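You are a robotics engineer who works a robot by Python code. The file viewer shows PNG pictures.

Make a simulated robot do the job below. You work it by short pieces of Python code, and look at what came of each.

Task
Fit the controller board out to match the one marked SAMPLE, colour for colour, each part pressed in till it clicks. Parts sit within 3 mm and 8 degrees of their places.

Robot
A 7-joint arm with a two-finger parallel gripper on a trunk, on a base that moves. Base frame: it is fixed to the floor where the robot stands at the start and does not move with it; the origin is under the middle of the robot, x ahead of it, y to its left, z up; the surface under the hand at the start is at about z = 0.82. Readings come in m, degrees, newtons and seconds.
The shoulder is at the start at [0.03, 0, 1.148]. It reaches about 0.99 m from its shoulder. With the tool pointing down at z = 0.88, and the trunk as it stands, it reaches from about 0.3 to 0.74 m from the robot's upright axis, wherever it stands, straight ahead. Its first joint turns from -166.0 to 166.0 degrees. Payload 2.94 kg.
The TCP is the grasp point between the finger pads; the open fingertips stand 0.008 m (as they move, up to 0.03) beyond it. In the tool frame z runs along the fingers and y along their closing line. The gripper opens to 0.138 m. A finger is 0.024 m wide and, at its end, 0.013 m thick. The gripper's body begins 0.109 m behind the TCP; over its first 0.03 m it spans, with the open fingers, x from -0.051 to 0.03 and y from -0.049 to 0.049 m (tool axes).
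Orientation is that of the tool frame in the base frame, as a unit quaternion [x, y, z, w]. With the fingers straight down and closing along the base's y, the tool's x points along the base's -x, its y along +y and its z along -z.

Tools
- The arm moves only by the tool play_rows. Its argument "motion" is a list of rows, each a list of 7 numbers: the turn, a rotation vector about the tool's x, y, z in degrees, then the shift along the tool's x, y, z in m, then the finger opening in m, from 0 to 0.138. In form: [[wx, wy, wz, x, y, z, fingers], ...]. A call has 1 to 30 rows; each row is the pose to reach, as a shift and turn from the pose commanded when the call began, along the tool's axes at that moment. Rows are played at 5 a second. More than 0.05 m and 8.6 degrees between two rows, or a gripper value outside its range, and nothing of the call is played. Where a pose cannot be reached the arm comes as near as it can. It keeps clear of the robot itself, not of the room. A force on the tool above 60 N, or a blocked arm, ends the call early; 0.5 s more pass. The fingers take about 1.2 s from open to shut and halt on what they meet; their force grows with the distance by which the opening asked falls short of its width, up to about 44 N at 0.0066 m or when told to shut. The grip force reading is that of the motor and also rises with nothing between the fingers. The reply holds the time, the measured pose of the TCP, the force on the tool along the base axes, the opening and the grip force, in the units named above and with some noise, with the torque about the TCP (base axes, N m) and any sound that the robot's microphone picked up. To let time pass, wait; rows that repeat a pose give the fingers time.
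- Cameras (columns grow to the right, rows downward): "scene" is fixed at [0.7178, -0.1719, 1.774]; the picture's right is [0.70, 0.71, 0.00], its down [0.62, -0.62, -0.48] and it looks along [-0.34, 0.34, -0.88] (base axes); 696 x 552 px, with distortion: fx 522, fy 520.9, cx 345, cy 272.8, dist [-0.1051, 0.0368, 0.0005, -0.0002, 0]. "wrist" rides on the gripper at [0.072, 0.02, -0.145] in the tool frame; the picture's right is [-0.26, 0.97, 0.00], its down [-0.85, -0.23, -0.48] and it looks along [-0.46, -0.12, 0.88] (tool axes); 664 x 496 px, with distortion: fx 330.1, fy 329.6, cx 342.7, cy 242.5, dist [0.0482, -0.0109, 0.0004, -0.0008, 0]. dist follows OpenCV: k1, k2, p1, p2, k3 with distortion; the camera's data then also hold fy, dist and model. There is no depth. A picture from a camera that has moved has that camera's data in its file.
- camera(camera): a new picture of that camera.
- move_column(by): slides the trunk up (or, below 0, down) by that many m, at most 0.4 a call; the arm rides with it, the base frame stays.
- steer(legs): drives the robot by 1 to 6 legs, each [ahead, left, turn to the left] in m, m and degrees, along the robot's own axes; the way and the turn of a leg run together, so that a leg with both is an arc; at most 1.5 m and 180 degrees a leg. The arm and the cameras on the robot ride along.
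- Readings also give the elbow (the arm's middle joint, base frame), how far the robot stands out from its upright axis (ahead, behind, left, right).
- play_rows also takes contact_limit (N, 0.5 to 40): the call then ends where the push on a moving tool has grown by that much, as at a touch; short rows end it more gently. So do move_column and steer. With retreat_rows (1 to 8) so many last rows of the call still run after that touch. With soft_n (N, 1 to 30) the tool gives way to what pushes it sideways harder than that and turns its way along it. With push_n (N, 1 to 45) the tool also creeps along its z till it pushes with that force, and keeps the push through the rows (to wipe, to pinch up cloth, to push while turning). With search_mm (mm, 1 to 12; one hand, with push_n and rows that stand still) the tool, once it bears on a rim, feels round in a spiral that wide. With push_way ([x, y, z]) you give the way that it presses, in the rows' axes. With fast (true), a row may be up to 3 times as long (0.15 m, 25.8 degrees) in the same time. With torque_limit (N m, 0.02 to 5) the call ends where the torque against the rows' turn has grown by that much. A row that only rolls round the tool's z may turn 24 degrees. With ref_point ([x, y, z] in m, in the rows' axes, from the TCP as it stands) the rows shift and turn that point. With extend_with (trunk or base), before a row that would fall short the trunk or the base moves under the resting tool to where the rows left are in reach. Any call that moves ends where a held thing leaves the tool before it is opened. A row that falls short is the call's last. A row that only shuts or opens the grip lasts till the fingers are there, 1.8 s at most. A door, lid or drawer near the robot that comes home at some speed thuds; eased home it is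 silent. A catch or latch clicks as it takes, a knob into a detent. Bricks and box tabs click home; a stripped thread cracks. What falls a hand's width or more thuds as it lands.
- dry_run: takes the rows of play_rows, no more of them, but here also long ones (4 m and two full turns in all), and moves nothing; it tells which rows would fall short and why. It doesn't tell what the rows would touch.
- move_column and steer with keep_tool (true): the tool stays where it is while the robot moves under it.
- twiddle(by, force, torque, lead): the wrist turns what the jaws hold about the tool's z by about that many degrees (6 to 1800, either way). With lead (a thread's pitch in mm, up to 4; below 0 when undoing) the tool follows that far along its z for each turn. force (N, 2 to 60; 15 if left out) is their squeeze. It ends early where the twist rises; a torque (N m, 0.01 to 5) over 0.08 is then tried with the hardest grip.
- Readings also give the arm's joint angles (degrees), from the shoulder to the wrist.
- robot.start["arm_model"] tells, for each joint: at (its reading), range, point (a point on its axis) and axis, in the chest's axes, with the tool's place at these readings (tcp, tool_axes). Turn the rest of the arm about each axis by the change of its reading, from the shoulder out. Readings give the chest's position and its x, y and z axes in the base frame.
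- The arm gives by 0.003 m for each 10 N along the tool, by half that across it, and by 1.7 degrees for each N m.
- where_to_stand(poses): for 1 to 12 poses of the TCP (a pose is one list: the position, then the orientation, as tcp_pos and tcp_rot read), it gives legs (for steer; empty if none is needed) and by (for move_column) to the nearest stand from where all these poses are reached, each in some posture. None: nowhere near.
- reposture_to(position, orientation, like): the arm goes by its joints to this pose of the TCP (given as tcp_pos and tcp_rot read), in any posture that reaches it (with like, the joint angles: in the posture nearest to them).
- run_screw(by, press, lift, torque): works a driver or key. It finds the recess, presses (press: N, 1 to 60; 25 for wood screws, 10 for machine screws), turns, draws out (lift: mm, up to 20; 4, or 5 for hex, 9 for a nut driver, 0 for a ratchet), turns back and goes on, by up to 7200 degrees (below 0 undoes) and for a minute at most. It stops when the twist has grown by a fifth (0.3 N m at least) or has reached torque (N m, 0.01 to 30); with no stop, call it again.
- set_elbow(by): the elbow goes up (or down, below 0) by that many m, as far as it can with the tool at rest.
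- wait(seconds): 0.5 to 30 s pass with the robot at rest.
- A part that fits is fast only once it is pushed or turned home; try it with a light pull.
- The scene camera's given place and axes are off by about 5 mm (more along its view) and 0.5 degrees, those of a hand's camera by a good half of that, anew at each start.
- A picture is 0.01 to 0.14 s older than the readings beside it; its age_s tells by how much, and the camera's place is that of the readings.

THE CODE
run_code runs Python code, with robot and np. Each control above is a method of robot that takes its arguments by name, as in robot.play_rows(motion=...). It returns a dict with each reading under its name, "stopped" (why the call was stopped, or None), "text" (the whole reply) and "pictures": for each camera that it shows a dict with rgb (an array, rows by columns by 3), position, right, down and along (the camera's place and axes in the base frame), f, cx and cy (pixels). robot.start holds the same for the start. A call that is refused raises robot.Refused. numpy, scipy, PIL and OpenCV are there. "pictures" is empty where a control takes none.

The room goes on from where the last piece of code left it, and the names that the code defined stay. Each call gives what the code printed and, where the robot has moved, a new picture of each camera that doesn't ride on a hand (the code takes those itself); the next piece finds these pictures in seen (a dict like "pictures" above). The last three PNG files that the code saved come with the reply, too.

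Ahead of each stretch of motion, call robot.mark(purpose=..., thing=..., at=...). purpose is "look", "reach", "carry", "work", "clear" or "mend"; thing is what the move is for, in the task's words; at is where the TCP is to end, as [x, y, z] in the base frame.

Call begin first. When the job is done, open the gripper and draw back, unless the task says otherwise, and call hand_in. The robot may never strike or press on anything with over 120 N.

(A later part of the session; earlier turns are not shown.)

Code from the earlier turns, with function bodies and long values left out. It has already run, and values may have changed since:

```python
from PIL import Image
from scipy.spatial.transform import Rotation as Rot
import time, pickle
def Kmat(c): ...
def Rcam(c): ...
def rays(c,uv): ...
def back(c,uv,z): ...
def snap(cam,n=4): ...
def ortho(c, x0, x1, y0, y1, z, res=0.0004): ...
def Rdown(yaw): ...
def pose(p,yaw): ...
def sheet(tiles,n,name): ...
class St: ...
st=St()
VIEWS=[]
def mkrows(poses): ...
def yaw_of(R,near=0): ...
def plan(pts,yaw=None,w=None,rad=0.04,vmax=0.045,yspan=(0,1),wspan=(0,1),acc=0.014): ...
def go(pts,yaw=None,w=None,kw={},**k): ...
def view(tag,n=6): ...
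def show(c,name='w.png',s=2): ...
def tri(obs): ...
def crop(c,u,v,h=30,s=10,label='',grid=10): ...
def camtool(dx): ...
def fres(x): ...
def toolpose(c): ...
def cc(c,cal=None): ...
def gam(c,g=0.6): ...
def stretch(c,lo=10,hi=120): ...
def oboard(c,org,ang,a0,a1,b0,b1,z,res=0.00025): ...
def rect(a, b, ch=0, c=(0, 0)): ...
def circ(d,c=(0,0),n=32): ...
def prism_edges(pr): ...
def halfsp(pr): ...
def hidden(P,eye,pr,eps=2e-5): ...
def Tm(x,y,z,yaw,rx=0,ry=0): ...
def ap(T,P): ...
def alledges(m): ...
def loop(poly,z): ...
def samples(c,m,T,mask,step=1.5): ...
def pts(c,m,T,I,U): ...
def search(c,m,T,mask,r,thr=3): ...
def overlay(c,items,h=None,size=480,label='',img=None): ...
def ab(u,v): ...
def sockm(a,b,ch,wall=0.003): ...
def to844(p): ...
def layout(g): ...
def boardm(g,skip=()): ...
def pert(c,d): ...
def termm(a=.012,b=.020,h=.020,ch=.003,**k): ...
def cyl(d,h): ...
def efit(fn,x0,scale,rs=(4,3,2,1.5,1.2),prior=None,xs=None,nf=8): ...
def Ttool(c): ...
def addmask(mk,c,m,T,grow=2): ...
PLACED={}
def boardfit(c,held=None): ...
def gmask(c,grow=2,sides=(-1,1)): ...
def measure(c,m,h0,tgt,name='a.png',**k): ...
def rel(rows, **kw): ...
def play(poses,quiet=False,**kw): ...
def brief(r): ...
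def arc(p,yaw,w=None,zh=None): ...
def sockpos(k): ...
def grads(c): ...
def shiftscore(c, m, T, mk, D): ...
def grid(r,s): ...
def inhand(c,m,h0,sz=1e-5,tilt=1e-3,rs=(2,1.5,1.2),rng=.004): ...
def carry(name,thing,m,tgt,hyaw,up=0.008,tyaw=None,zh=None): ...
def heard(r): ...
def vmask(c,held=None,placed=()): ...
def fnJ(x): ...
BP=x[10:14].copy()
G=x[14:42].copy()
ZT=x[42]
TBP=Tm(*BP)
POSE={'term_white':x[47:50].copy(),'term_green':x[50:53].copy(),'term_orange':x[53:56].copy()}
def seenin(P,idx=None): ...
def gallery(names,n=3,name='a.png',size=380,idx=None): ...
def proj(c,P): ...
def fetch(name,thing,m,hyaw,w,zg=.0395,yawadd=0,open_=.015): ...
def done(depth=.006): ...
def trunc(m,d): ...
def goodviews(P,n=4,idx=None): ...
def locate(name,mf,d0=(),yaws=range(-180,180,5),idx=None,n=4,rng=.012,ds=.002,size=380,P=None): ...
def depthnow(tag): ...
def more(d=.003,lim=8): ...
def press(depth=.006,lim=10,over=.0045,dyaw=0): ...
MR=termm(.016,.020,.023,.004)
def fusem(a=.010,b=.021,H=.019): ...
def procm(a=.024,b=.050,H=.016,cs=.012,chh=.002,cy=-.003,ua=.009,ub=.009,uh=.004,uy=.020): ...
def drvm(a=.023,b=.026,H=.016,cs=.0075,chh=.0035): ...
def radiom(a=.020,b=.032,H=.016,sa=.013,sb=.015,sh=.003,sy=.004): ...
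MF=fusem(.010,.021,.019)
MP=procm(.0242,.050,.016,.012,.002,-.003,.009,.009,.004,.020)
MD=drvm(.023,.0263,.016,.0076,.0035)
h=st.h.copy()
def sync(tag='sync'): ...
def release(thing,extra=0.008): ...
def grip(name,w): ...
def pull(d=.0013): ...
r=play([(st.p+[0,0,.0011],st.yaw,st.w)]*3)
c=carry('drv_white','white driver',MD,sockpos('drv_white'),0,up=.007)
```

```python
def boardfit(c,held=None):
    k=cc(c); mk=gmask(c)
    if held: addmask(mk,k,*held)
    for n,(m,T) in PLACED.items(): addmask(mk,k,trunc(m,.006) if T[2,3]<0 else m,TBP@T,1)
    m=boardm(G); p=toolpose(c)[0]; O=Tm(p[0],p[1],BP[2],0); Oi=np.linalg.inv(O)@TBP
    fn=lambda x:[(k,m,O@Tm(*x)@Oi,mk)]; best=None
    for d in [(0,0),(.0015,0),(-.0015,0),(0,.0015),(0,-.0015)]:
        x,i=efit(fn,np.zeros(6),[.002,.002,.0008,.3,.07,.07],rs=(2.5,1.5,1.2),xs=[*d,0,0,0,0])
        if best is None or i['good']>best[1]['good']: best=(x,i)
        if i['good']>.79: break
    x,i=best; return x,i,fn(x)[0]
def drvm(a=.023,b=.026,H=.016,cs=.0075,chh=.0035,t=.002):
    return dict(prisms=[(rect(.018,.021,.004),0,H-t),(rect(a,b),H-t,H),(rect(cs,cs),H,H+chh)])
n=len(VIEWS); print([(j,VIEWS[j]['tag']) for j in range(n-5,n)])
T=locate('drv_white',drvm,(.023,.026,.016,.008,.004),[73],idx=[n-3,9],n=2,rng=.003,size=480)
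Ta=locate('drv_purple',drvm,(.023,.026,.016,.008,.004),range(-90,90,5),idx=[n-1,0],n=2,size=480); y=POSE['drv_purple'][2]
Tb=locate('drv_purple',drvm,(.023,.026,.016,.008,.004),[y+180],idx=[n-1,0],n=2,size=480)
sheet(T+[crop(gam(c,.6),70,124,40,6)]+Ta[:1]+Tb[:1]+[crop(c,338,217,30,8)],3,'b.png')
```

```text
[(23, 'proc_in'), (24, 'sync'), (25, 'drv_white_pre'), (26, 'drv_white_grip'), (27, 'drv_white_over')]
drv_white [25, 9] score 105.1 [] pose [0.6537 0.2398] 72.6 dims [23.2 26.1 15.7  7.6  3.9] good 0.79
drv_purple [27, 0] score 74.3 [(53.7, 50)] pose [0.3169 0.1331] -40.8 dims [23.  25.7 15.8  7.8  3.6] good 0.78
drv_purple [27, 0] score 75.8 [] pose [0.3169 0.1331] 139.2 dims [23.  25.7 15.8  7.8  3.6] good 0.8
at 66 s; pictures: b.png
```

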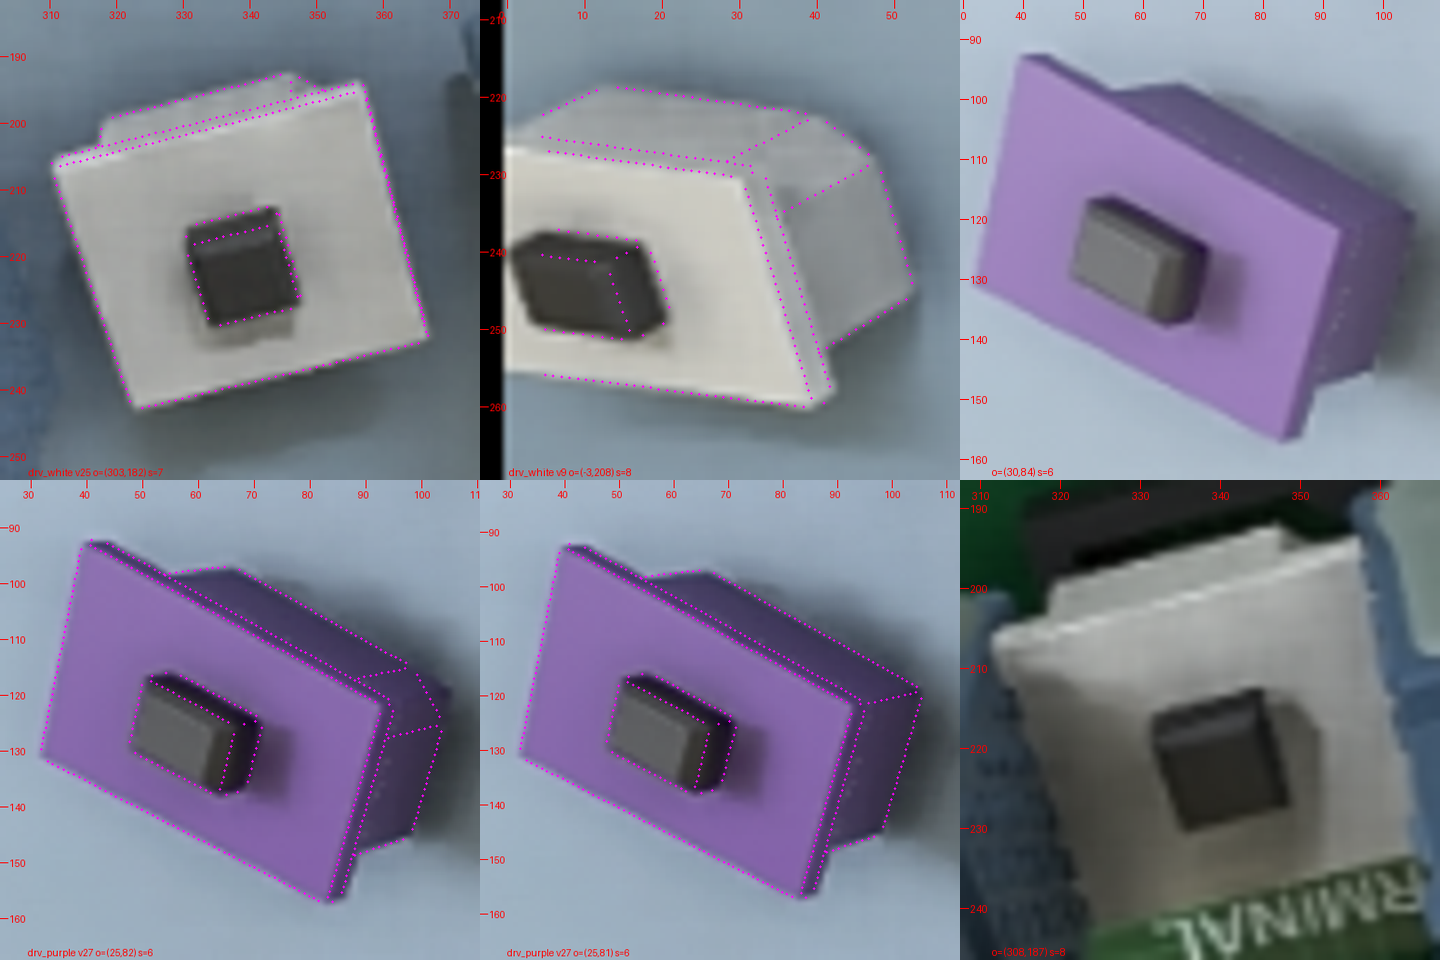

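```python
def drvm(cs=.008,chh=.003,ts=.006,th=.005,a=.023,b=.026,H=.016,t=.002):
    return dict(prisms=[(rect(.018,.021,.004),0,H-t),(rect(a,b),H-t,H),(rect(cs,cs),H,H+chh)],lines=loop(rect(ts,ts),H+th),occ=[(rect(ts,ts),H,H+th)])
T=locate('drv_purple',drvm,(.008,.003,.006,.005),[139],idx=[27],n=1,rng=.002,size=480)+locate('drv_white',drvm,(.008,.003,.006,.005),[73],idx=[25,9],n=2,rng=.003,size=480); sheet(T,3,'b.png')
MD=drvm(.0078,.003,.0062,.005)
_=locate('drv_purple',lambda:MD,(),[139],idx=[27,0,3,4],rng=.002)
st.e,st.ang,st.h=measure(c,MD,[.0006,0,-.0372,0,0,0],sockpos('drv_white'))
r=press(dyaw=-.4*st.ang[2])
if st.snap: r=pull()
```

```text
drv_purple [27] score 52.6 [] pose [0.3164 0.1324] 139.2 dims [7.7 3.5 6.4 4.9] good 0.75
drv_white [25, 9] score 104.6 [] pose [0.6536 0.2398] 72.6 dims [7.7 3.7 6.3 5. ] good 0.73
drv_purple [27, 0] score 77.4 [] pose [0.3169 0.1329] 139.3 dims [] good 0.76
inhand [  0.61   0.18 -37.2 ] [1.01 0.   0.  ] 0.61 | board [-1.68  0.07 -0.09] [-0.07  0.02  0.02] 0.81 1647 | err [-0.02 -1.21  5.43] [-0.21  0.02  1.02] | tool-cmd [-1.42 -0.79 -1.81]
t 67.7 p [0.3823, 0.2773, 0.8694] rpy [-0.2 -0.2  7.2] F [1.4, -1.1, 0.6] w 0.0255 g 37.4 j [-37  35   2 113  -3  31  34] stop stopped in row 7: the force on the tool changed by as much as was asked; the commanded pose now lies on the ro ['heard: snap']
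now [ 0.49 -0.1  -6.02] 0.79
t 68.3 p [0.3824, 0.2772, 0.8694] rpy [-0.1 -0.3  7.2] F [1.9, -1.8, -1.0] w 0.0255 g 37.9 j [-37  35   2 113  -3  31  34] stop  ['mean force: [1.74, -2.19, 0.19]']
t 69.0 p [0.3824, 0.2772, 0.8694] rpy [-0.1 -0.3  7.2] F [3.0, -1.7, -3.4] w 0.0255 g 38.0 j [-36  35   2 114  -3  31  34] stop  ['mean force: [2.79, -1.64, -5.07]']
HELD 0.0
at 69 s; pictures: scene, b.png, a.png
```

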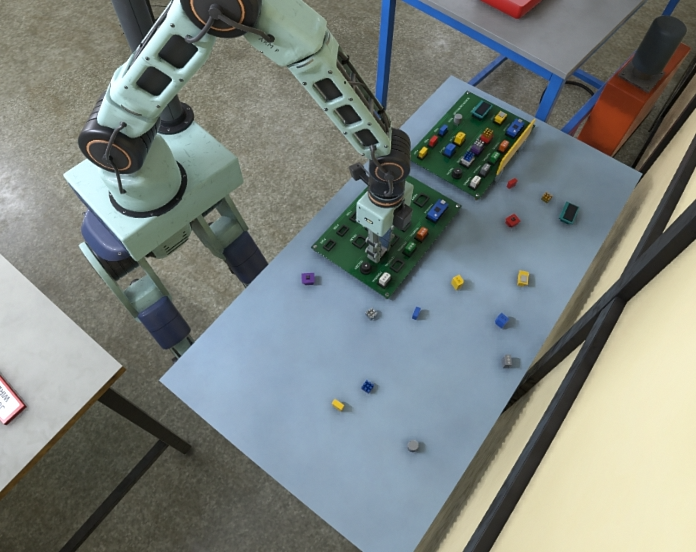

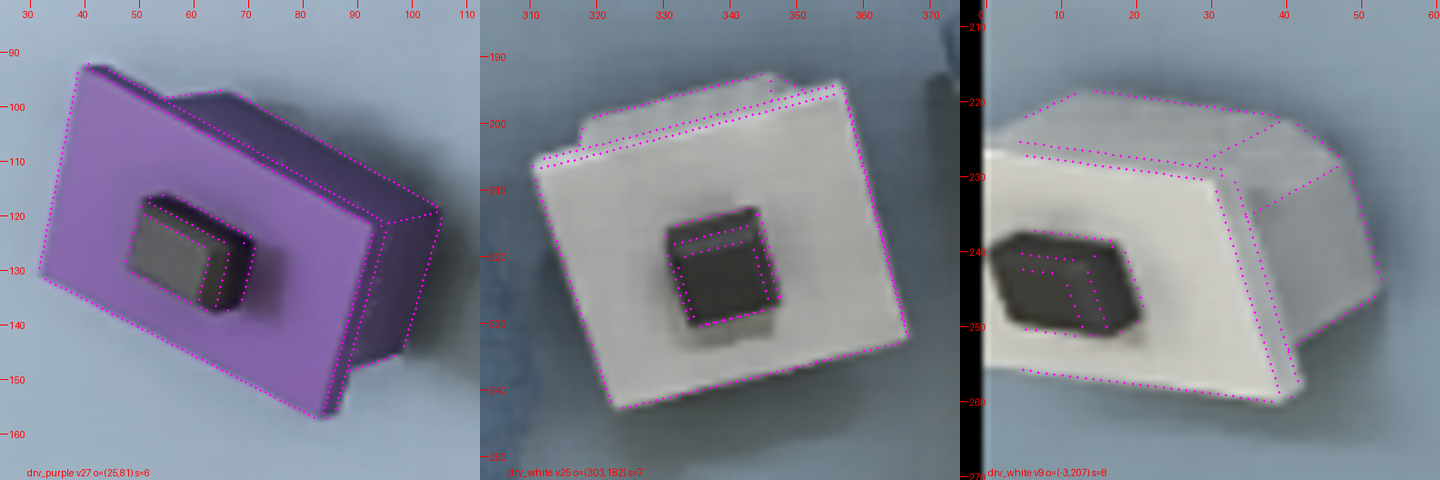

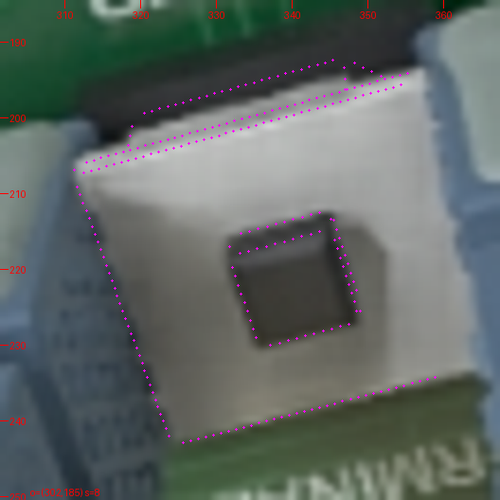

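```python
MD=drvm(.0078,.0036,.0063,.005); pull.__defaults__=(.0018,)
st.cur=(st.cur[0],st.cur[1],MD,st.cur[3])
done(); release('white driver',.007)
fetch('drv_purple','purple driver',MD,90,.023,zg=.0385); Image.open('g.png').save('pre.png')
c=carry('drv_purple','purple driver',MD,sockpos('drv_purple'),90,up=.007); show(c)
sheet([Image.open(f).resize((500,500)) for f in('pre.png','g.png','a.png')],3,'a.png')
```

```text
t 70.0 p [0.3823, 0.2773, 0.8694] rpy [-0.1 -0.3  7.2] F [-0.4, -0.3, 0.0] w 0.0326 g 0.1 j [-37  35   2 113  -3  31  34] stop  ['mean force: [0.46, -0.36, -0.1]']
sync [ 0.49 -0.87 -2.03] 0.78 1508
t 72.4 p [0.3162, 0.1329, 0.8599] rpy [-0.1  0.2 49.3] F [-0.2, 0.7, -0.2] w 0.0384 g 0.1 j [-18  26   7 138 -11  16 -14] stop  []
pre [  0.55  -0.72 -38.5 ] 89.8 0.69
t 73.2 p [0.3163, 0.133, 0.8601] rpy [-0.1  0.2 49.2] F [-0.3, 0.2, 0.4] w 0.0229 g 40.1 j [-18  26   7 138 -11  16 -14] stop  ['mean force: [-0.07, 0.18, 0.2]']
hz -40.22 tool-cmd [-0.47  0.98  2.09] [-0.51  1.1   2.22]
at grip [  1.35   0.35 -40.22] 88.8 0.58
t 77.9 p [0.3744, 0.3242, 0.8879] rpy [  0.1  -0.1 -82.1] F [0.4, -0.7, -0.2] w 0.0229 g 40.4 j [-54  36 -13 108  13  37 115] stop  []
inhand [  1.27   0.25 -40.22] [89.54 -0.    0.  ] 0.69 | board [-0.5   0.32 -0.14] [0.02 0.02 0.07] 0.8 920 | err [ 0.4   0.99 10.19] [-0.1  -0.19 -0.33] | tool-cmd [-0.2   1.32  3.05]
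at 78 s; pictures: scene, g.png, w.png, a.png
```

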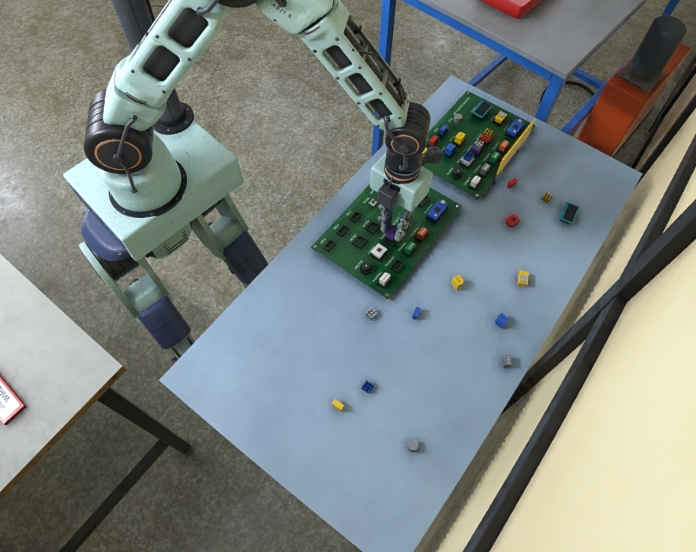

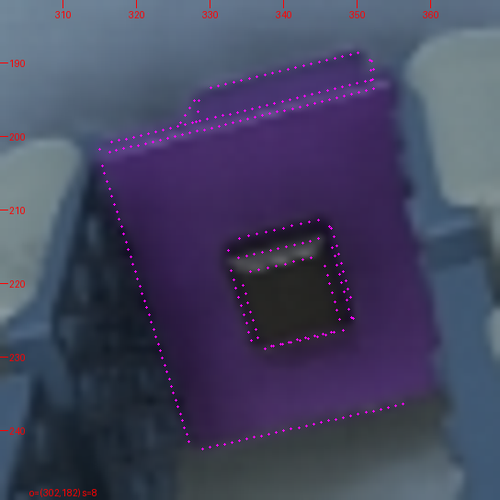

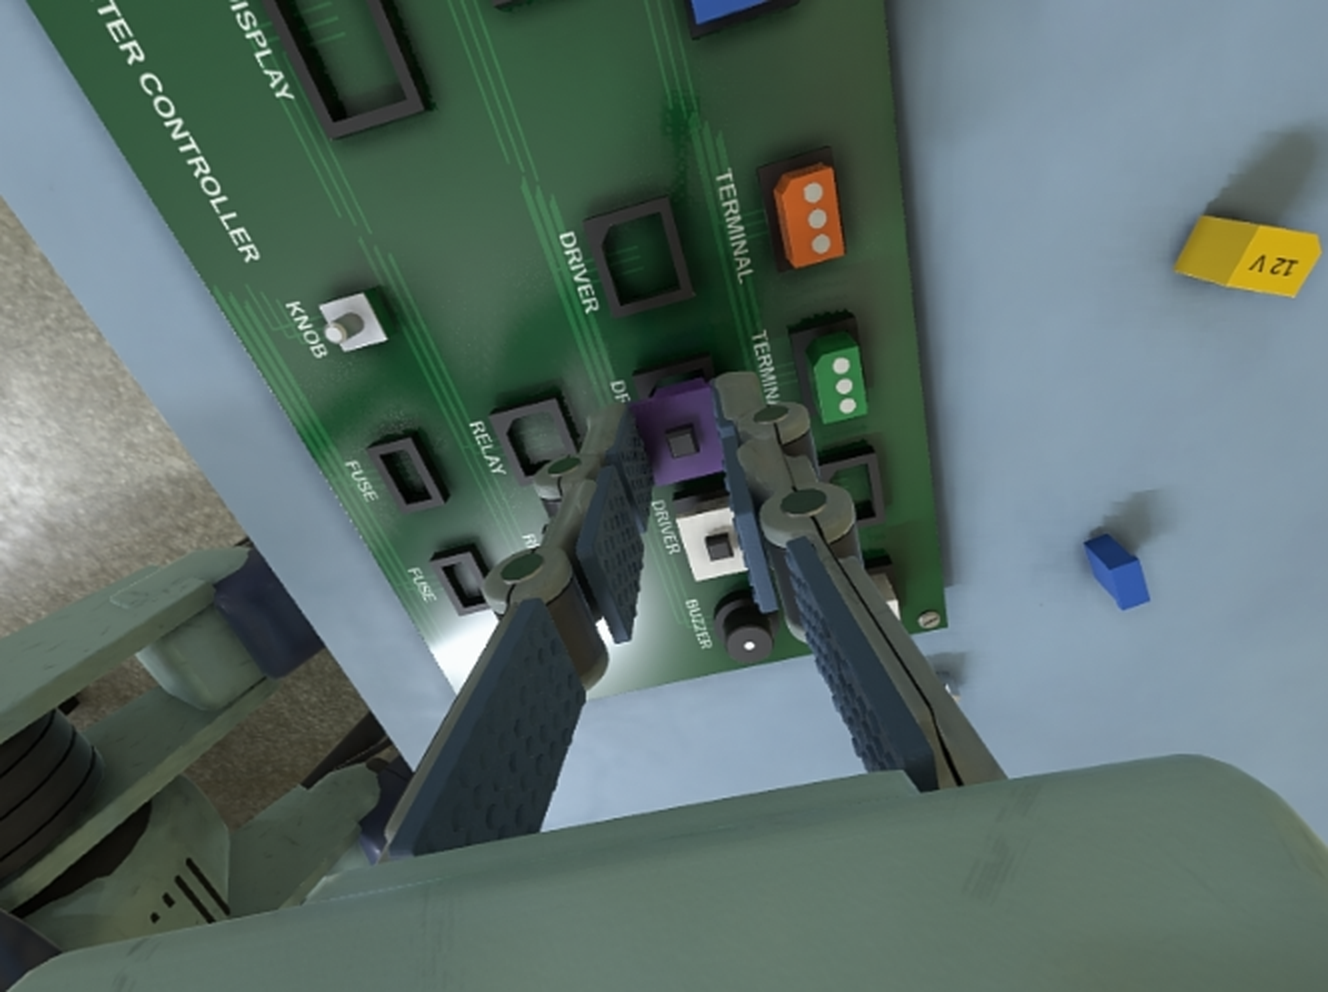

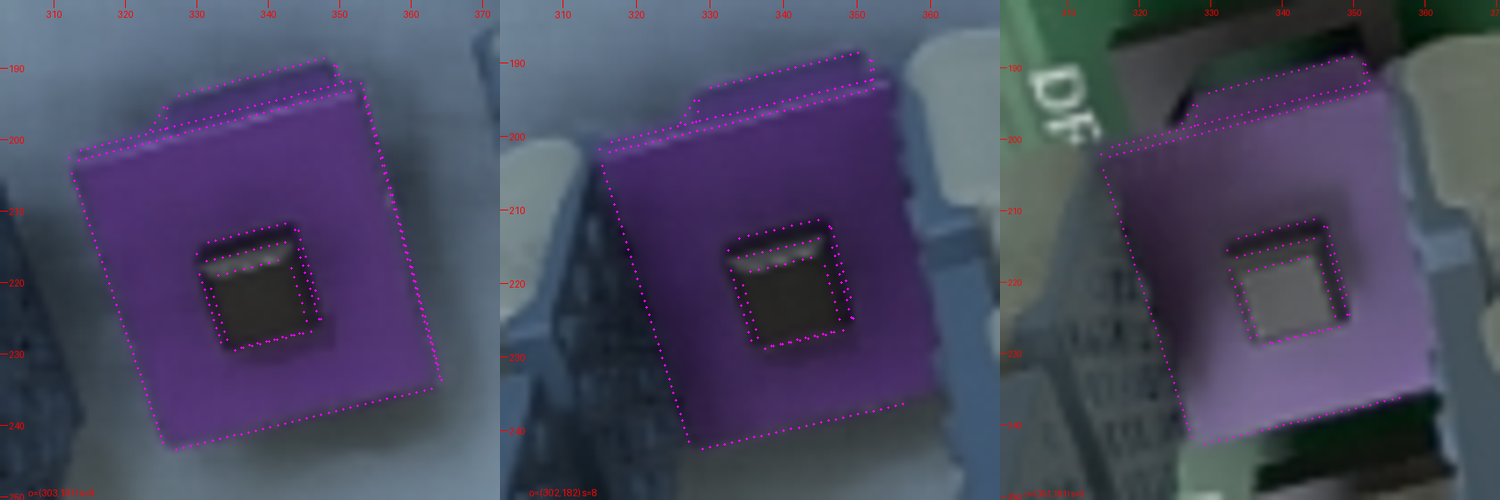

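```python
def measure(c,m,h0,tgt,name='a.png',syn=True,**k):
    h,i,f=inhand(c,m,h0,**k); b,ib,fb=boardfit(c,(m,f[2])); rel=np.linalg.inv(fb[2])@f[2]
    e=rel[:3,3]-tgt; ang=Rot.from_matrix(rel[:3,:3]).as_euler('xyz',degrees=True); p=toolpose(c)[0]-b[:3]
    print('inhand',(h[:3]*1000).round(2),h[3:].round(2),i['good'],'| board',(b[:3]*1000).round(2),b[3:].round(2),ib['good'],ib['n'],'| err',(e*1000).round(2),ang.round(2),'| true-cmd',((p-st.p)*1000).round(2))
    if syn and c is VIEWS[-1]: st.p=p
    st.q=(i['good'],ib['good'])
    if name: overlay(f[0],[f[1:]],size=500,img=gam(c,.75)).save(name)
    return TBP[:3,:3]@e,ang,h
def release(thing,extra=0.008):
    robot.mark(purpose='clear',thing=thing,at=[float(v) for v in st.p]); r=play([(st.p,st.yaw,st.last['width']+extra)]); view('released',3); return r
def grip(name,w):
    c0=VIEWS[-1]; r=play([(st.p,st.yaw,max(w-0.010,0))]); c=view(name+'_grip',3); p=(toolpose(c)[0]+toolpose(c0)[0])/2
    st.hz=ZT-p[2]; print('hz',round(st.hz*1000,2),'tool-cmd',((p-st.p)*1000).round(2)); st.p=st.p+(p-st.p)*[.5,.5,.8]; return c
def pull(d=.0012):
    if st.last['stopped']: st.p[2]=st.rim[2]+st.e2[2]-.0006-max(st.last['force'][2],0)*.0003
    z=st.rim[2]+st.e2[2]+d; zr=st.last['tcp_pos'][2]
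    r=play([([st.p[0],st.p[1],z],st.yaw,st.w)]*3)
    if r['mean force'][2]>-1.3 and not heard(r): r=play([(st.p+[0,0,.001],st.yaw,st.w)]*3)
    st.held=r['mean force'][2]<-1.3 and not heard(r); print('HELD' if st.held else 'NOT SURE',round((r['tcp_pos'][2]-zr)*1000,1)); return r
st.e,st.ang,st.h=measure(c,MD,[.0013,0,-.04065,90,0,0],sockpos('drv_purple'))
r=press()
if st.snap: r=pull()
```

```text
inhand [  1.45   0.2  -40.65] [89.67 -0.    0.  ] 0.68 | board [-0.5   0.32 -0.14] [0.02 0.02 0.07] 0.8 921 | err [0.35 0.81 9.77] [-0.1  -0.19 -0.2 ] | true-cmd [0.29 1.   3.19]
t 79.9 p [0.3752, 0.3235, 0.8732] rpy [  0.1  -0.1 -82.1] F [1.2, -0.7, 0.8] w 0.0229 g 40.6 j [-53  38 -13 108  13  35 115] stop stopped in row 7: the force on the tool changed by as much as was asked; the commanded pose now lies on the ro ['heard: snap']
now [ 0.01 -0.27 -5.39] 0.85
t 80.6 p [0.3752, 0.3235, 0.8732] rpy [  0.1  -0.1 -82.1] F [1.8, -1.1, -3.9] w 0.0229 g 40.2 j [-54  38 -13 108  13  35 115] stop  ['mean force: [2.77, -1.01, -4.26]']
HELD 0.0
at 81 s; pictures: scene, a.png
```

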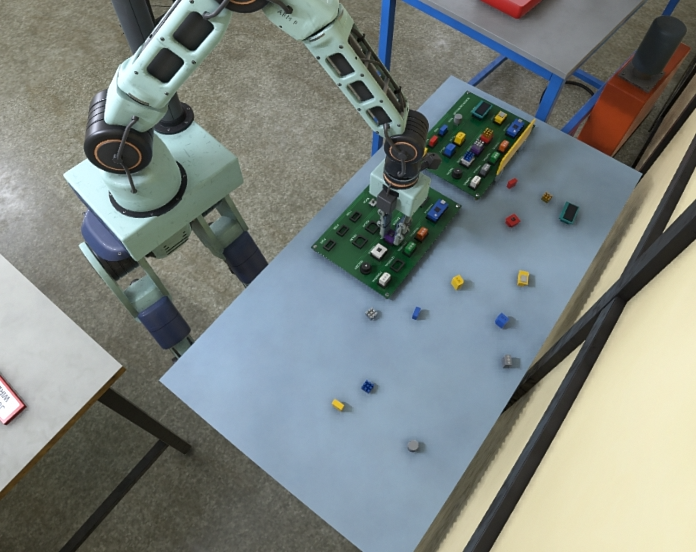

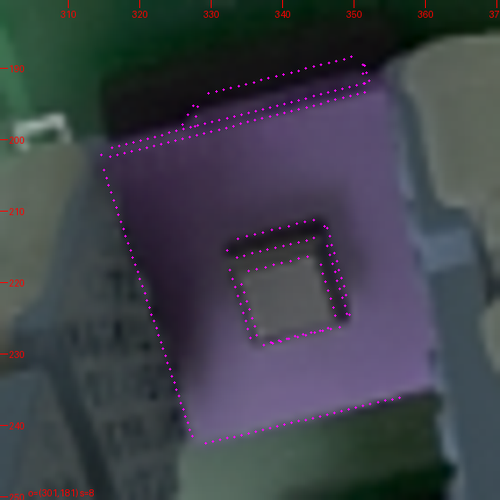

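```python
def cycle(name,thing,m,hyaw,w,zg=.040,tgt=None,up=.007,**k):
    fetch(name,thing,m,hyaw,w,zg=zg,**k); Image.open('g.png').save('/tmp/pre.png')
    c=carry(name,thing,m,sockpos(name) if tgt is None else tgt,hyaw,up=up); show(c)
    sheet([Image.open(f).resize((500,500)) for f in('/tmp/pre.png','g.png','a.png')],3,'g.png'); import os; os.remove('a.png'); return c
def finish(**k):
    assert st.q[0]>.55 and st.q[1]>.7 and np.linalg.norm(st.e[:2])<.0025, (st.q,st.e)
    r=press(**k); st.held=False
    if st.snap: r=pull()
done(); release('purple driver')
c=cycle('relay_yellow','yellow relay',MR,0,.020,zg=.041)
```

```text
t 81.6 p [0.375, 0.3236, 0.8731] rpy [  0.1  -0.1 -82.1] F [-0.1, 0.3, 0.6] w 0.0308 g 0.1 j [-53  38 -13 108  13  35 115] stop  ['mean force: [0.37, -0.21, 0.34]']
t 84.0 p [0.54, 0.3433, 0.8602] rpy [   0.1   -0.1 -107.4] F [-0.1, 0.2, 0.3] w 0.0335 g 0.1 j [-45  58 -19  72  19  54 130] stop  []
pre [ -0.62   0.53 -41.  ] 0.1 0.9
t 84.8 p [0.5398, 0.3433, 0.86] rpy [   0.1   -0.1 -107.4] F [0.6, -0.1, 0.1] w 0.02 g 41.4 j [-45  58 -19  72  19  54 130] stop  ['mean force: [0.3, -0.08, -0.08]']
hz -42.62 tool-cmd [-2.24 -1.47  1.62]
at grip [  0.15  -0.08 -42.62] -0.66 0.93
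t 88.8 p [0.3273, 0.3171, 0.8878] rpy [0.4 0.1 7.6] F [-0.3, -0.2, 0.0] w 0.02 g 41.0 j [-42  32   6 116  -5  32  44] stop  []
inhand [  0.35  -0.13 -42.62] [-0.63  0.    0.  ] 0.75 | board [-1.49  1.5   0.39] [ 0.06  0.07 -0.01] 0.78 1188 | err [0.97 0.37 6.4 ] [ 0.28  0.25 -0.68] | true-cmd [ 0.91  0.29 -0.6 ]
at 89 s; pictures: scene, pre.png, w.png, g.png
```

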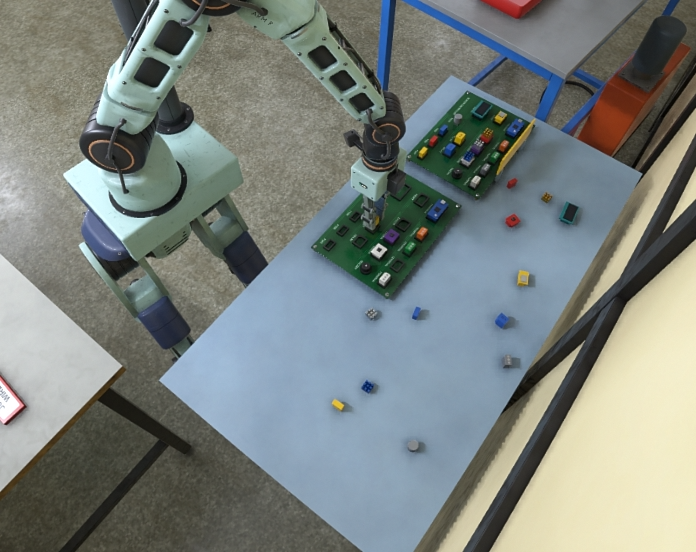

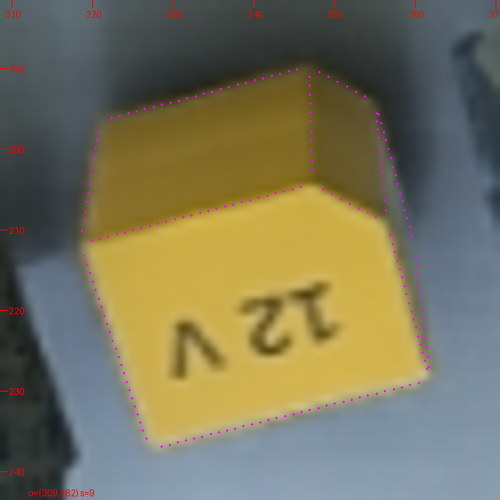

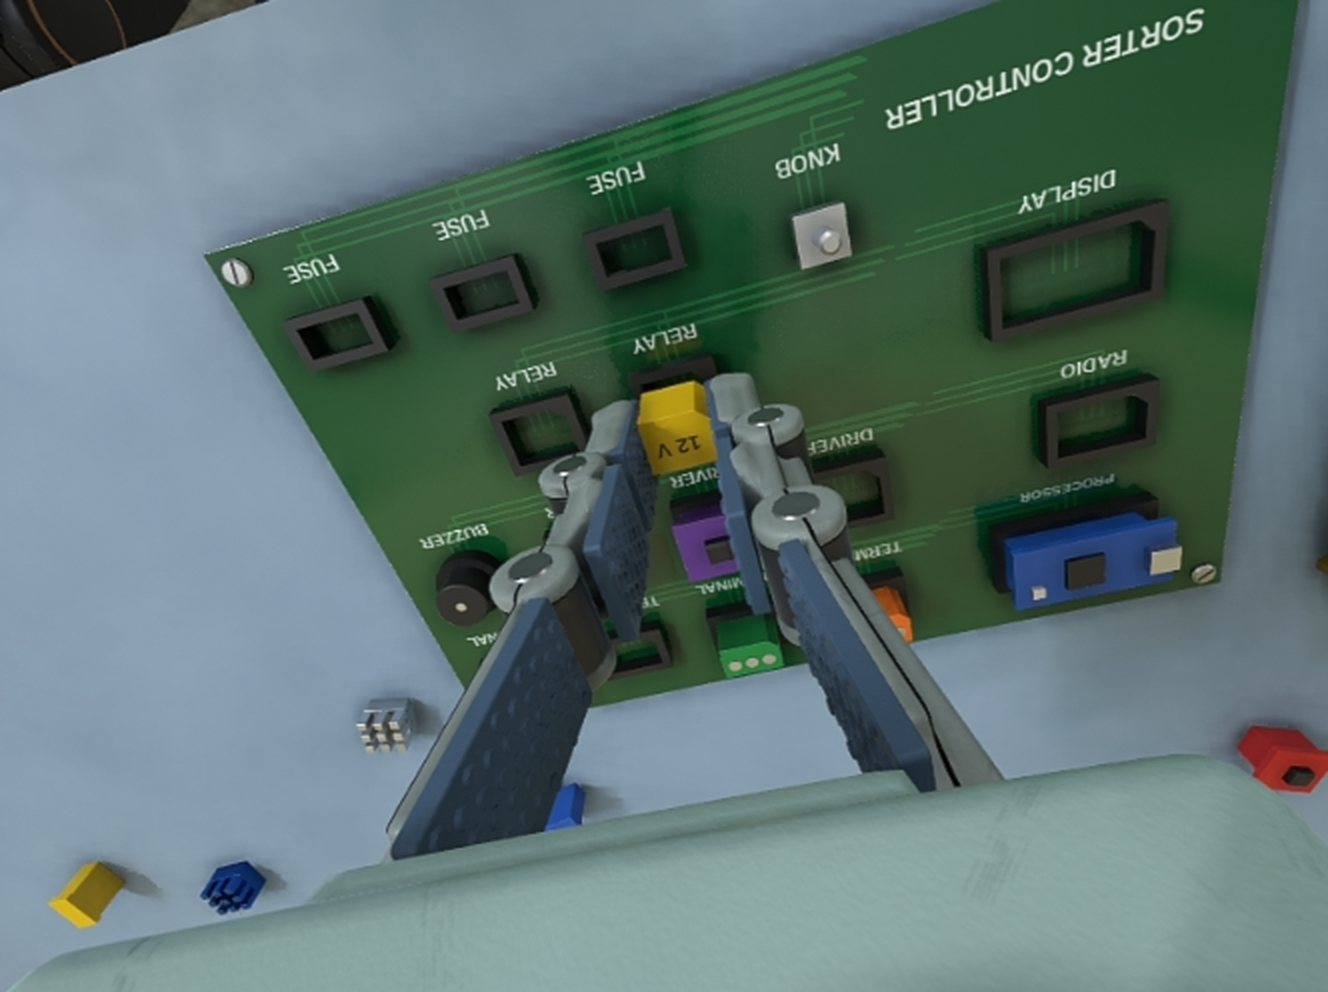

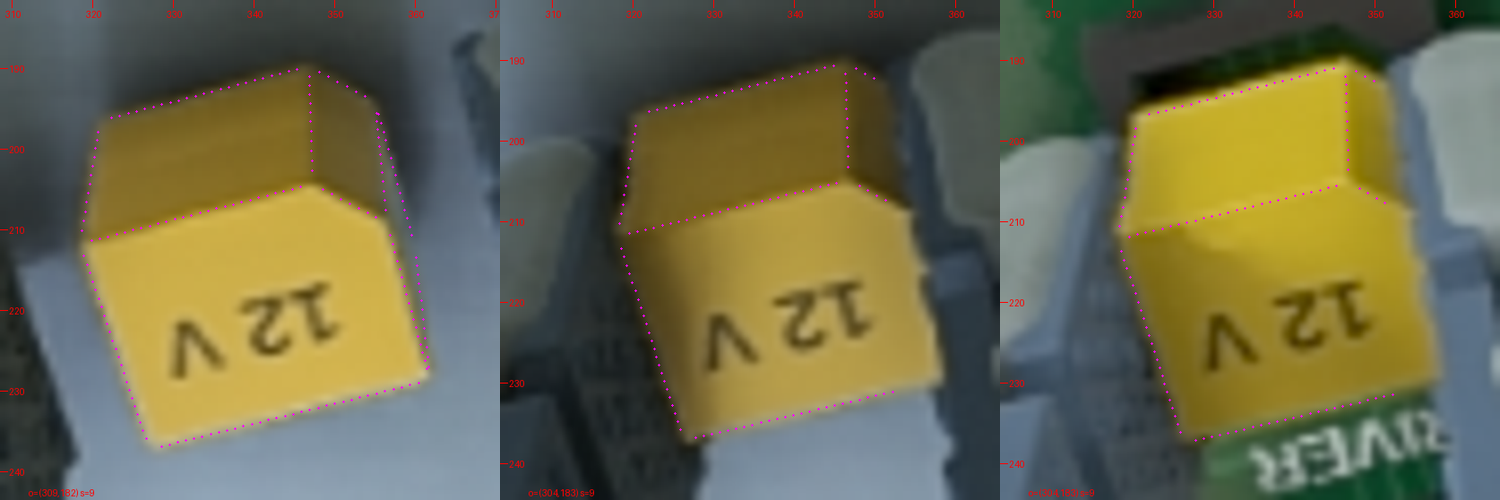

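```python
def grip(name,w):
    c0=VIEWS[-1]; r=play([(st.p,st.yaw,max(w-0.010,0))]); c=view(name+'_grip',3); p=(toolpose(c)[0]+toolpose(c0)[0])/2*.6+.4*(c['tcp']+[-.0003,0,.0004])
    st.hz=ZT-(p[2]*.8+st.p[2]*.2); print('hz',round(st.hz*1000,2),'tool-cmd',((p-st.p)*1000).round(2),'cam-tcp',((toolpose(c)[0]-c['tcp'])*1000).round(2)); st.p=st.p+(p-st.p)*[.3,.3,.8]; return c
print(np.mean([(toolpose(v)[0]-v['tcp'])*1000 for v in VIEWS],0),np.std([(toolpose(v)[0]-v['tcp'])*1000 for v in VIEWS],0))
st.e,st.ang,st.h=measure(c,MR,[0,0,-.0417,0,0,0],sockpos('relay_yellow'))
finish(dyaw=.3)
```

```text
[-0.23820534  0.0311974   0.47313163] [0.93463194 0.83110426 0.82478986]
inhand [ -0.09   0.05 -41.7 ] [-0.31 -0.    0.  ] 0.79 | board [-1.49  1.5   0.39] [ 0.06  0.07 -0.01] 0.78 1188 | err [0.53 0.55 7.33] [ 0.28  0.25 -0.36] | true-cmd [-0.  0.  0.]
t 90.6 p [0.3263, 0.3168, 0.8799] rpy [-0.1 -0.1  8.1] F [-0.2, -0.2, 1.6] w 0.02 g 40.6 j [-42  33   6 116  -6  31  44] stop stopped in row 6: the force on the tool changed by as much as was asked; the commanded pose now lies on the ro []
now [-0.77 -0.32 -0.57] 0.78
at 91 s; pictures: scene, a.png
```

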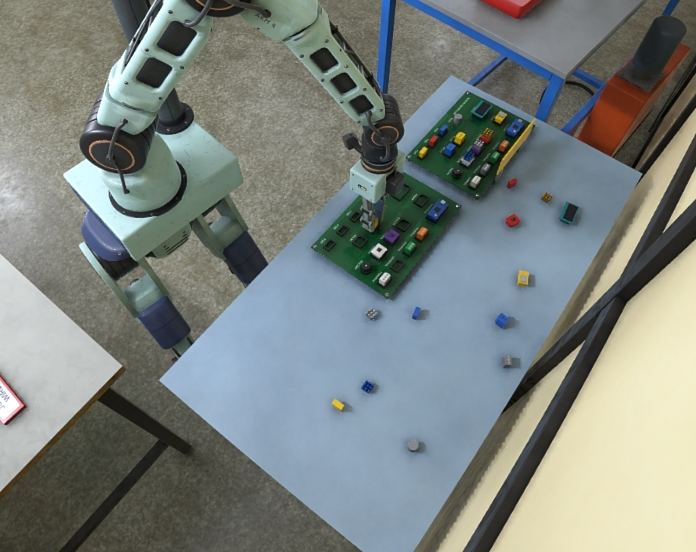

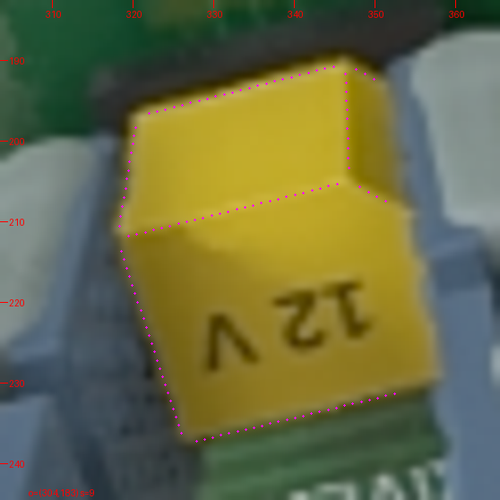

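```python
def repress(depth=.006,lim=10,over=.0045,extra=(0,0)):
    name,thing,m,tgt=st.cur; zc=st.rim[2]+st.e2[2]
    st.p[2]=zc-.0006-max(st.last['force'][2],0)*.0003
    st.rim=st.rim-np.r_[st.e2[:2],0]+np.r_[extra,0]
    robot.mark(purpose='mend',thing=thing,at=[float(v) for v in st.rim-[0,0,depth]])
    z0=st.e2[2]+.0005; z1=-depth-over; zs=np.r_[z0,np.linspace(z0-.0008,z1,int(np.ceil((z0-z1)/.0025))+1)]
    r=play([(st.rim+[0,0,z],st.yaw,st.w) for z in zs],contact_limit=lim)
    depthnow('_in'); st.snap=bool(heard(r)); return r
r=repress(extra=(.0001,0))
if st.snap: robot.mark(purpose='work',thing='yellow relay',at=[float(v) for v in st.p]); r=pull()
```

```text
t 92.9 p [0.3284, 0.3164, 0.8746] rpy [-0.1 -0.1  8.1] F [0.7, -1.1, -0.1] w 0.02 g 41.7 j [-42  34   5 116  -6  31  44] stop stopped in row 7: the force on the tool changed by as much as was asked; the commanded pose now lies on the ro ['heard: snap']
now [ 0.86 -0.2  -6.34] 0.79
t 93.5 p [0.3285, 0.3164, 0.8746] rpy [-0.1 -0.1  8.1] F [0.4, -0.8, -2.7] w 0.02 g 41.1 j [-42  34   5 116  -6  31  44] stop  ['mean force: [0.07, -0.03, -3.13]']
HELD 0.0
at 94 s; pictures: scene, a.png
```

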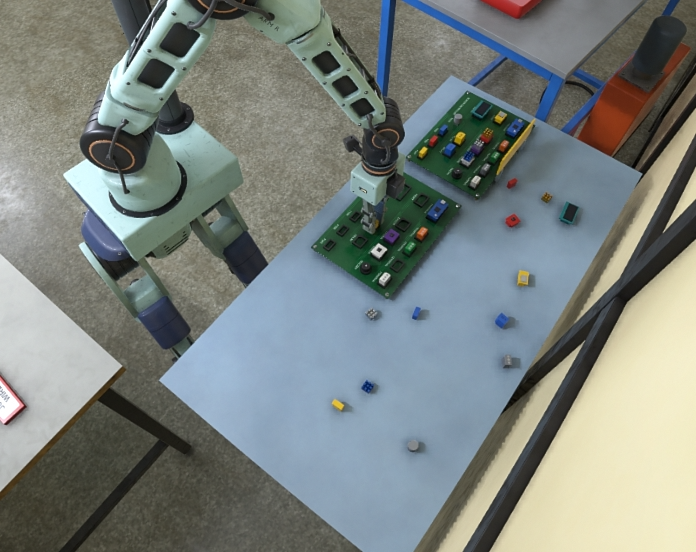

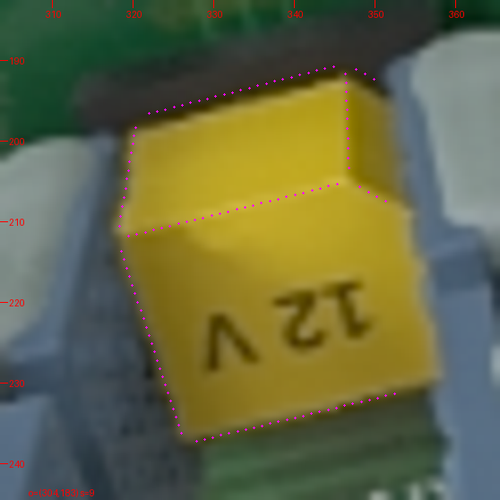

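```python
def snap(cam,n=4):
    time.sleep(1.0)
    L=[robot.camera(camera=cam)['pictures'][cam] for _ in range(2*n)]; st.frames=L
    L=sorted(L,key=lambda l:l['age_s'])[:n]
    c=dict(L[-1]); c['rgb']=np.clip(np.mean([l['rgb'].astype(float) for l in L],0)+.5,0,255).astype(np.uint8)
    for k in ['position','right','down','along']: c[k]=np.mean([l[k] for l in L],0)
    return c
_=locate('fuse_blue',lambda:MF,(),[21],rng=.003)
done(); release('yellow relay')
c=cycle('fuse_blue','blue fuse',MF,0,.021,zg=.040,up=.005)
for l in st.frames[::2]:
    l=dict(l); l['w']=c['w']; b,ib,fb=boardfit(l,(MF,Ttool(l)@Tm(*st.h))); print(l['age_s'],l['position'],((toolpose(l)[0]-b[:3])*1000).round(2),ib['good'])
```

```text
fuse_blue [26, 10, 21, 34] score 116.8 [] pose [0.5264 0.2323] 21.0 dims [] good 0.72
t 94.1 p [0.3276, 0.3171, 0.8758] rpy [-0.1 -0.1  8.1] F [0.5, -0.3, 0.2] w 0.0274 g 0.0 j [-42  33   6 116  -6  31  44] stop  ['mean force: [-0.13, 0.02, -1.41]']
t 96.8 p [0.5254, 0.232, 0.8608] rpy [-0.  -0.1 20.9] F [-1.0, -0.3, 0.5] w 0.0358 g 0.0 j [-20  47   7  91  -8  42  10] stop  []
pre [  0.06   0.   -40.  ] -0.5 0.63
t 97.5 p [0.5254, 0.2321, 0.8608] rpy [-0.  -0.1 20.9] F [-1.2, 0.4, 0.4] w 0.0209 g 36.0 j [-20  47   7  91  -8  42  10] stop  ['mean force: [-0.1, 0.14, -0.21]']
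hz -40.9 tool-cmd [-1.56  0.11  1.13] cam-tcp [ 0.07  0.64 -0.65]
at grip [  0.47   0.3  -40.9 ] -0.04 0.51
t 100.2 p [0.2802, 0.3083, 0.8846] rpy [-0.1  0.2  7.7] F [-0.4, 0.4, -1.0] w 0.0209 g 35.9 j [-46  29   6 123  -6  29  48] stop  []
inhand [  0.34   0.14 -40.9 ] [-0.22  0.    0.  ] 0.56 | board [-0.02  0.42 -1.29] [-0.11 -0.   -0.05] 0.73 724 | err [ 0.11 -0.79  4.9 ] [-0.08  0.23 -0.19] | true-cmd [ 0.43 -0.52 -0.09]
0.016 [0.2074 0.3202 1.0286] [281.   309.22 884.69] 0.73
0.016 [0.2074 0.3202 1.0286] [281.   309.22 884.69] 0.74
0.016 [0.2074 0.3202 1.0286] [281.01 309.21 884.68] 0.73
0.016 [0.2074 0.3202 1.0286] [281.   309.22 884.69] 0.75
0.016 [0.2074 0.3202 1.0286] [281.   309.22 884.69] 0.71
0.016 [0.2074 0.3202 1.0286] [281.   309.22 884.69] 0.73
at 100 s; pictures: scene, pre.png, w.png, g.png
```

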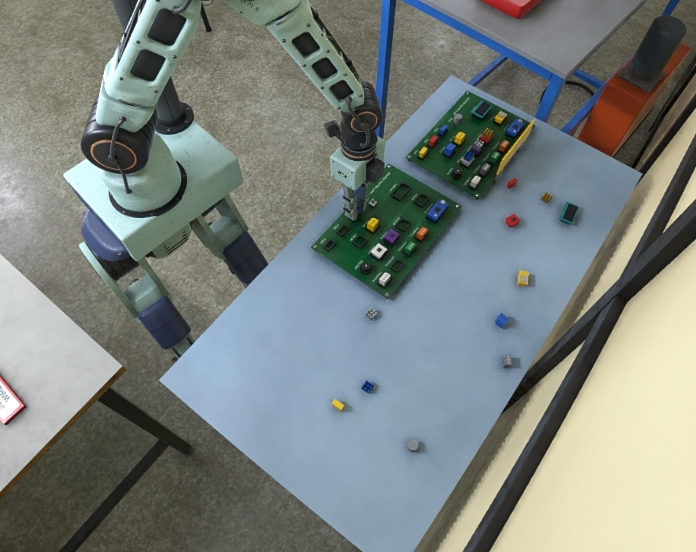

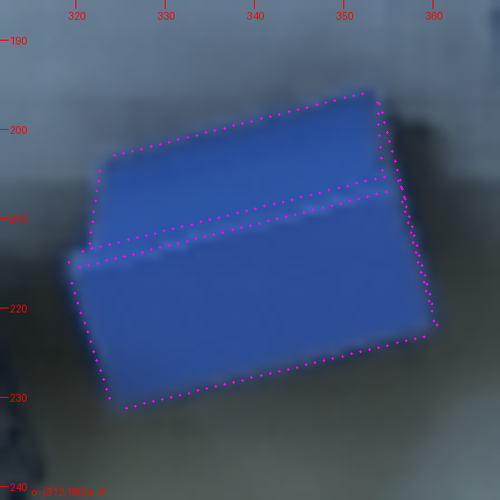

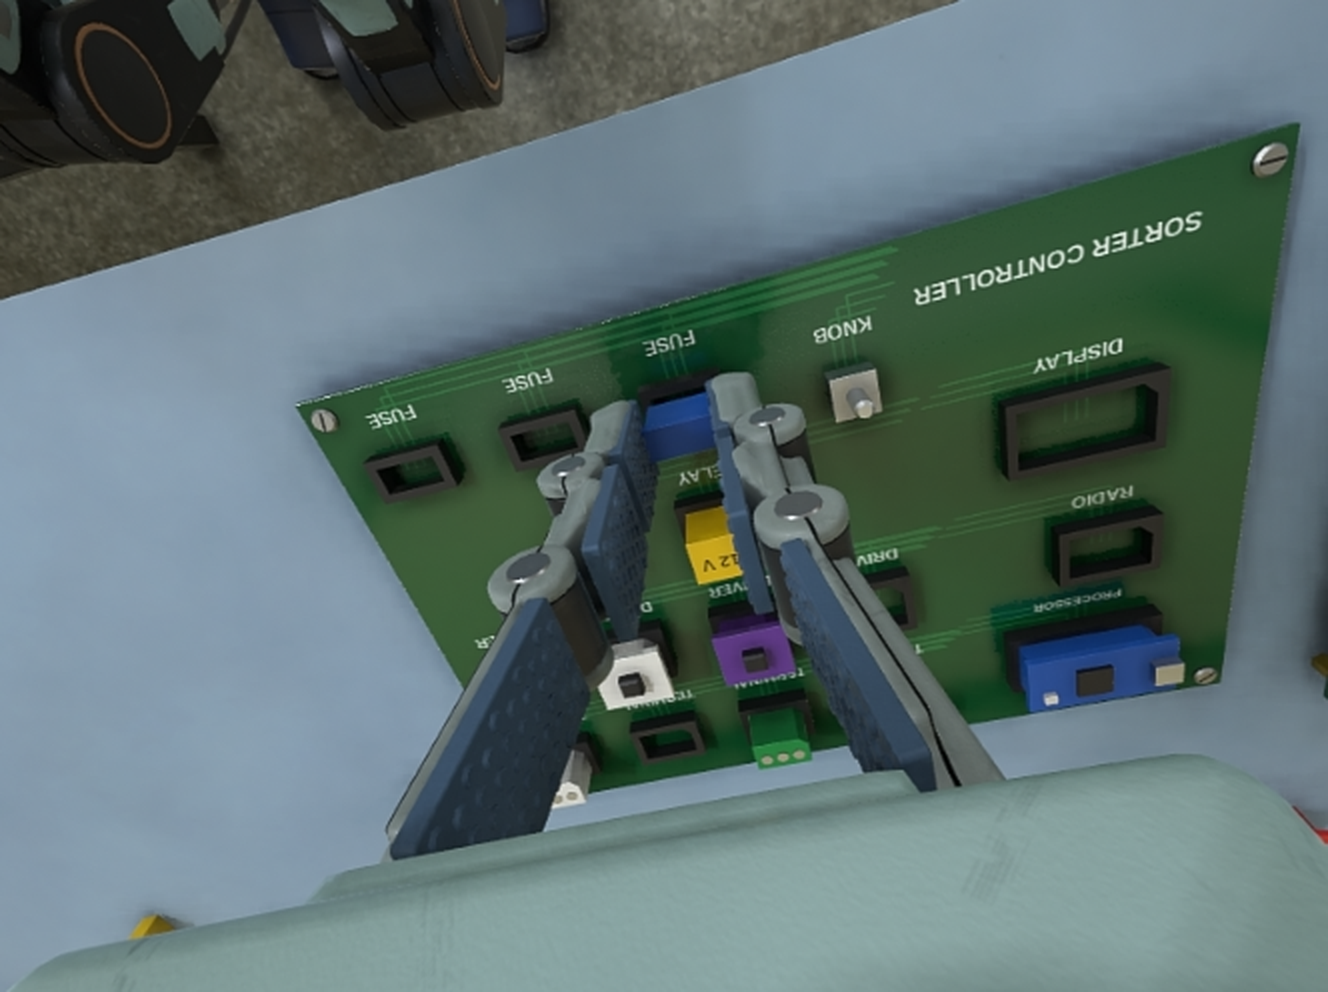

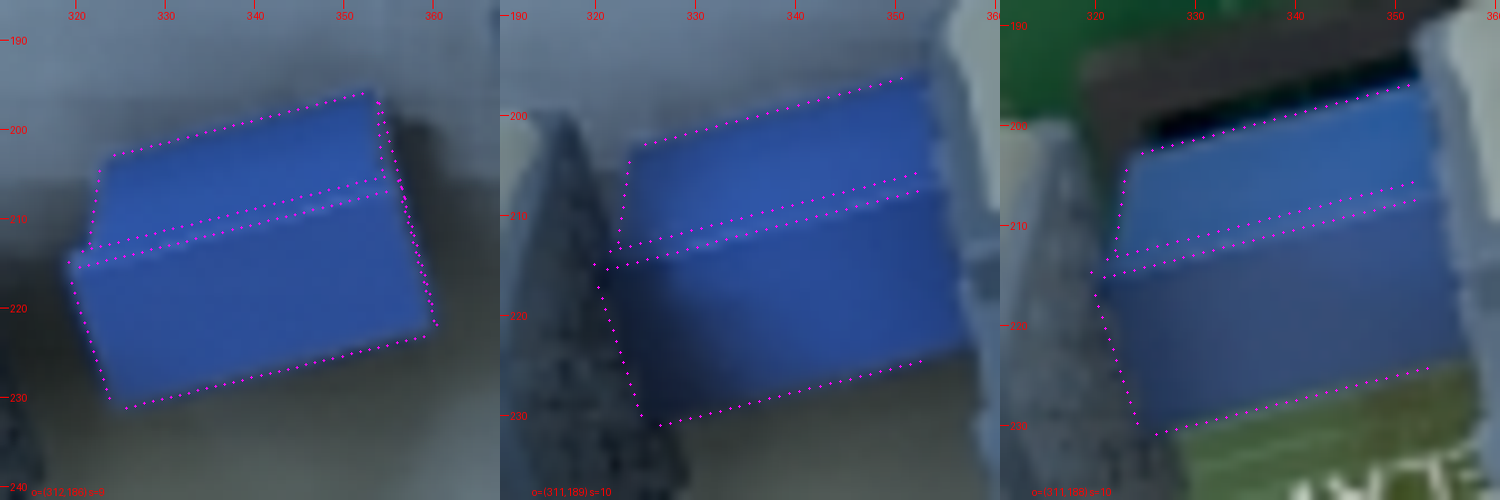

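```python
def snap(cam,n=4):
    L=[robot.camera(camera=cam)['pictures'][cam] for _ in range(n+1)][1:]
    c=dict(L[-1]); c['rgb']=np.clip(np.mean([l['rgb'].astype(float) for l in L],0)+.5,0,255).astype(np.uint8)
    for k in ['position','right','down','along']: c[k]=np.mean([l[k] for l in L],0)
    return c
print([(v['tag'],v['age_s']) for v in VIEWS if 'over' in v['tag']])
finish()
```

```text
[('buzzer_hover', 0.029), ('buzzer_over1', 0.032), ('buzzer_over2', 0.043), ('buzzer_over3', 0.039), ('term_white_over', 0.013), ('term_green_over', 0.033), ('term_orange_over', 0.017), ('proc_over', 0.023), ('drv_white_over', 0.027), ('drv_purple_over', 0.042), ('relay_yellow_over', 0.047), ('fuse_blue_over', 0.016)]
t 102.2 p [0.281, 0.3105, 0.8739] rpy [-0.1  0.2  7.7] F [-0.5, -3.7, 1.4] w 0.0209 g 36.0 j [-46  30   6 123  -6  28  49] stop stopped in row 7: the force on the tool changed by as much as was asked; the commanded pose now lies on the ro ['heard: snap']
now [ 0.21 -0.01 -5.38] 0.74
t 102.8 p [0.281, 0.3105, 0.8739] rpy [-0.1  0.2  7.7] F [0.9, -2.5, -4.3] w 0.0209 g 35.8 j [-46  30   6 123  -6  28  49] stop  ['mean force: [0.76, -2.44, -4.37]']
HELD 0.0
at 103 s; pictures: scene, a.png
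```

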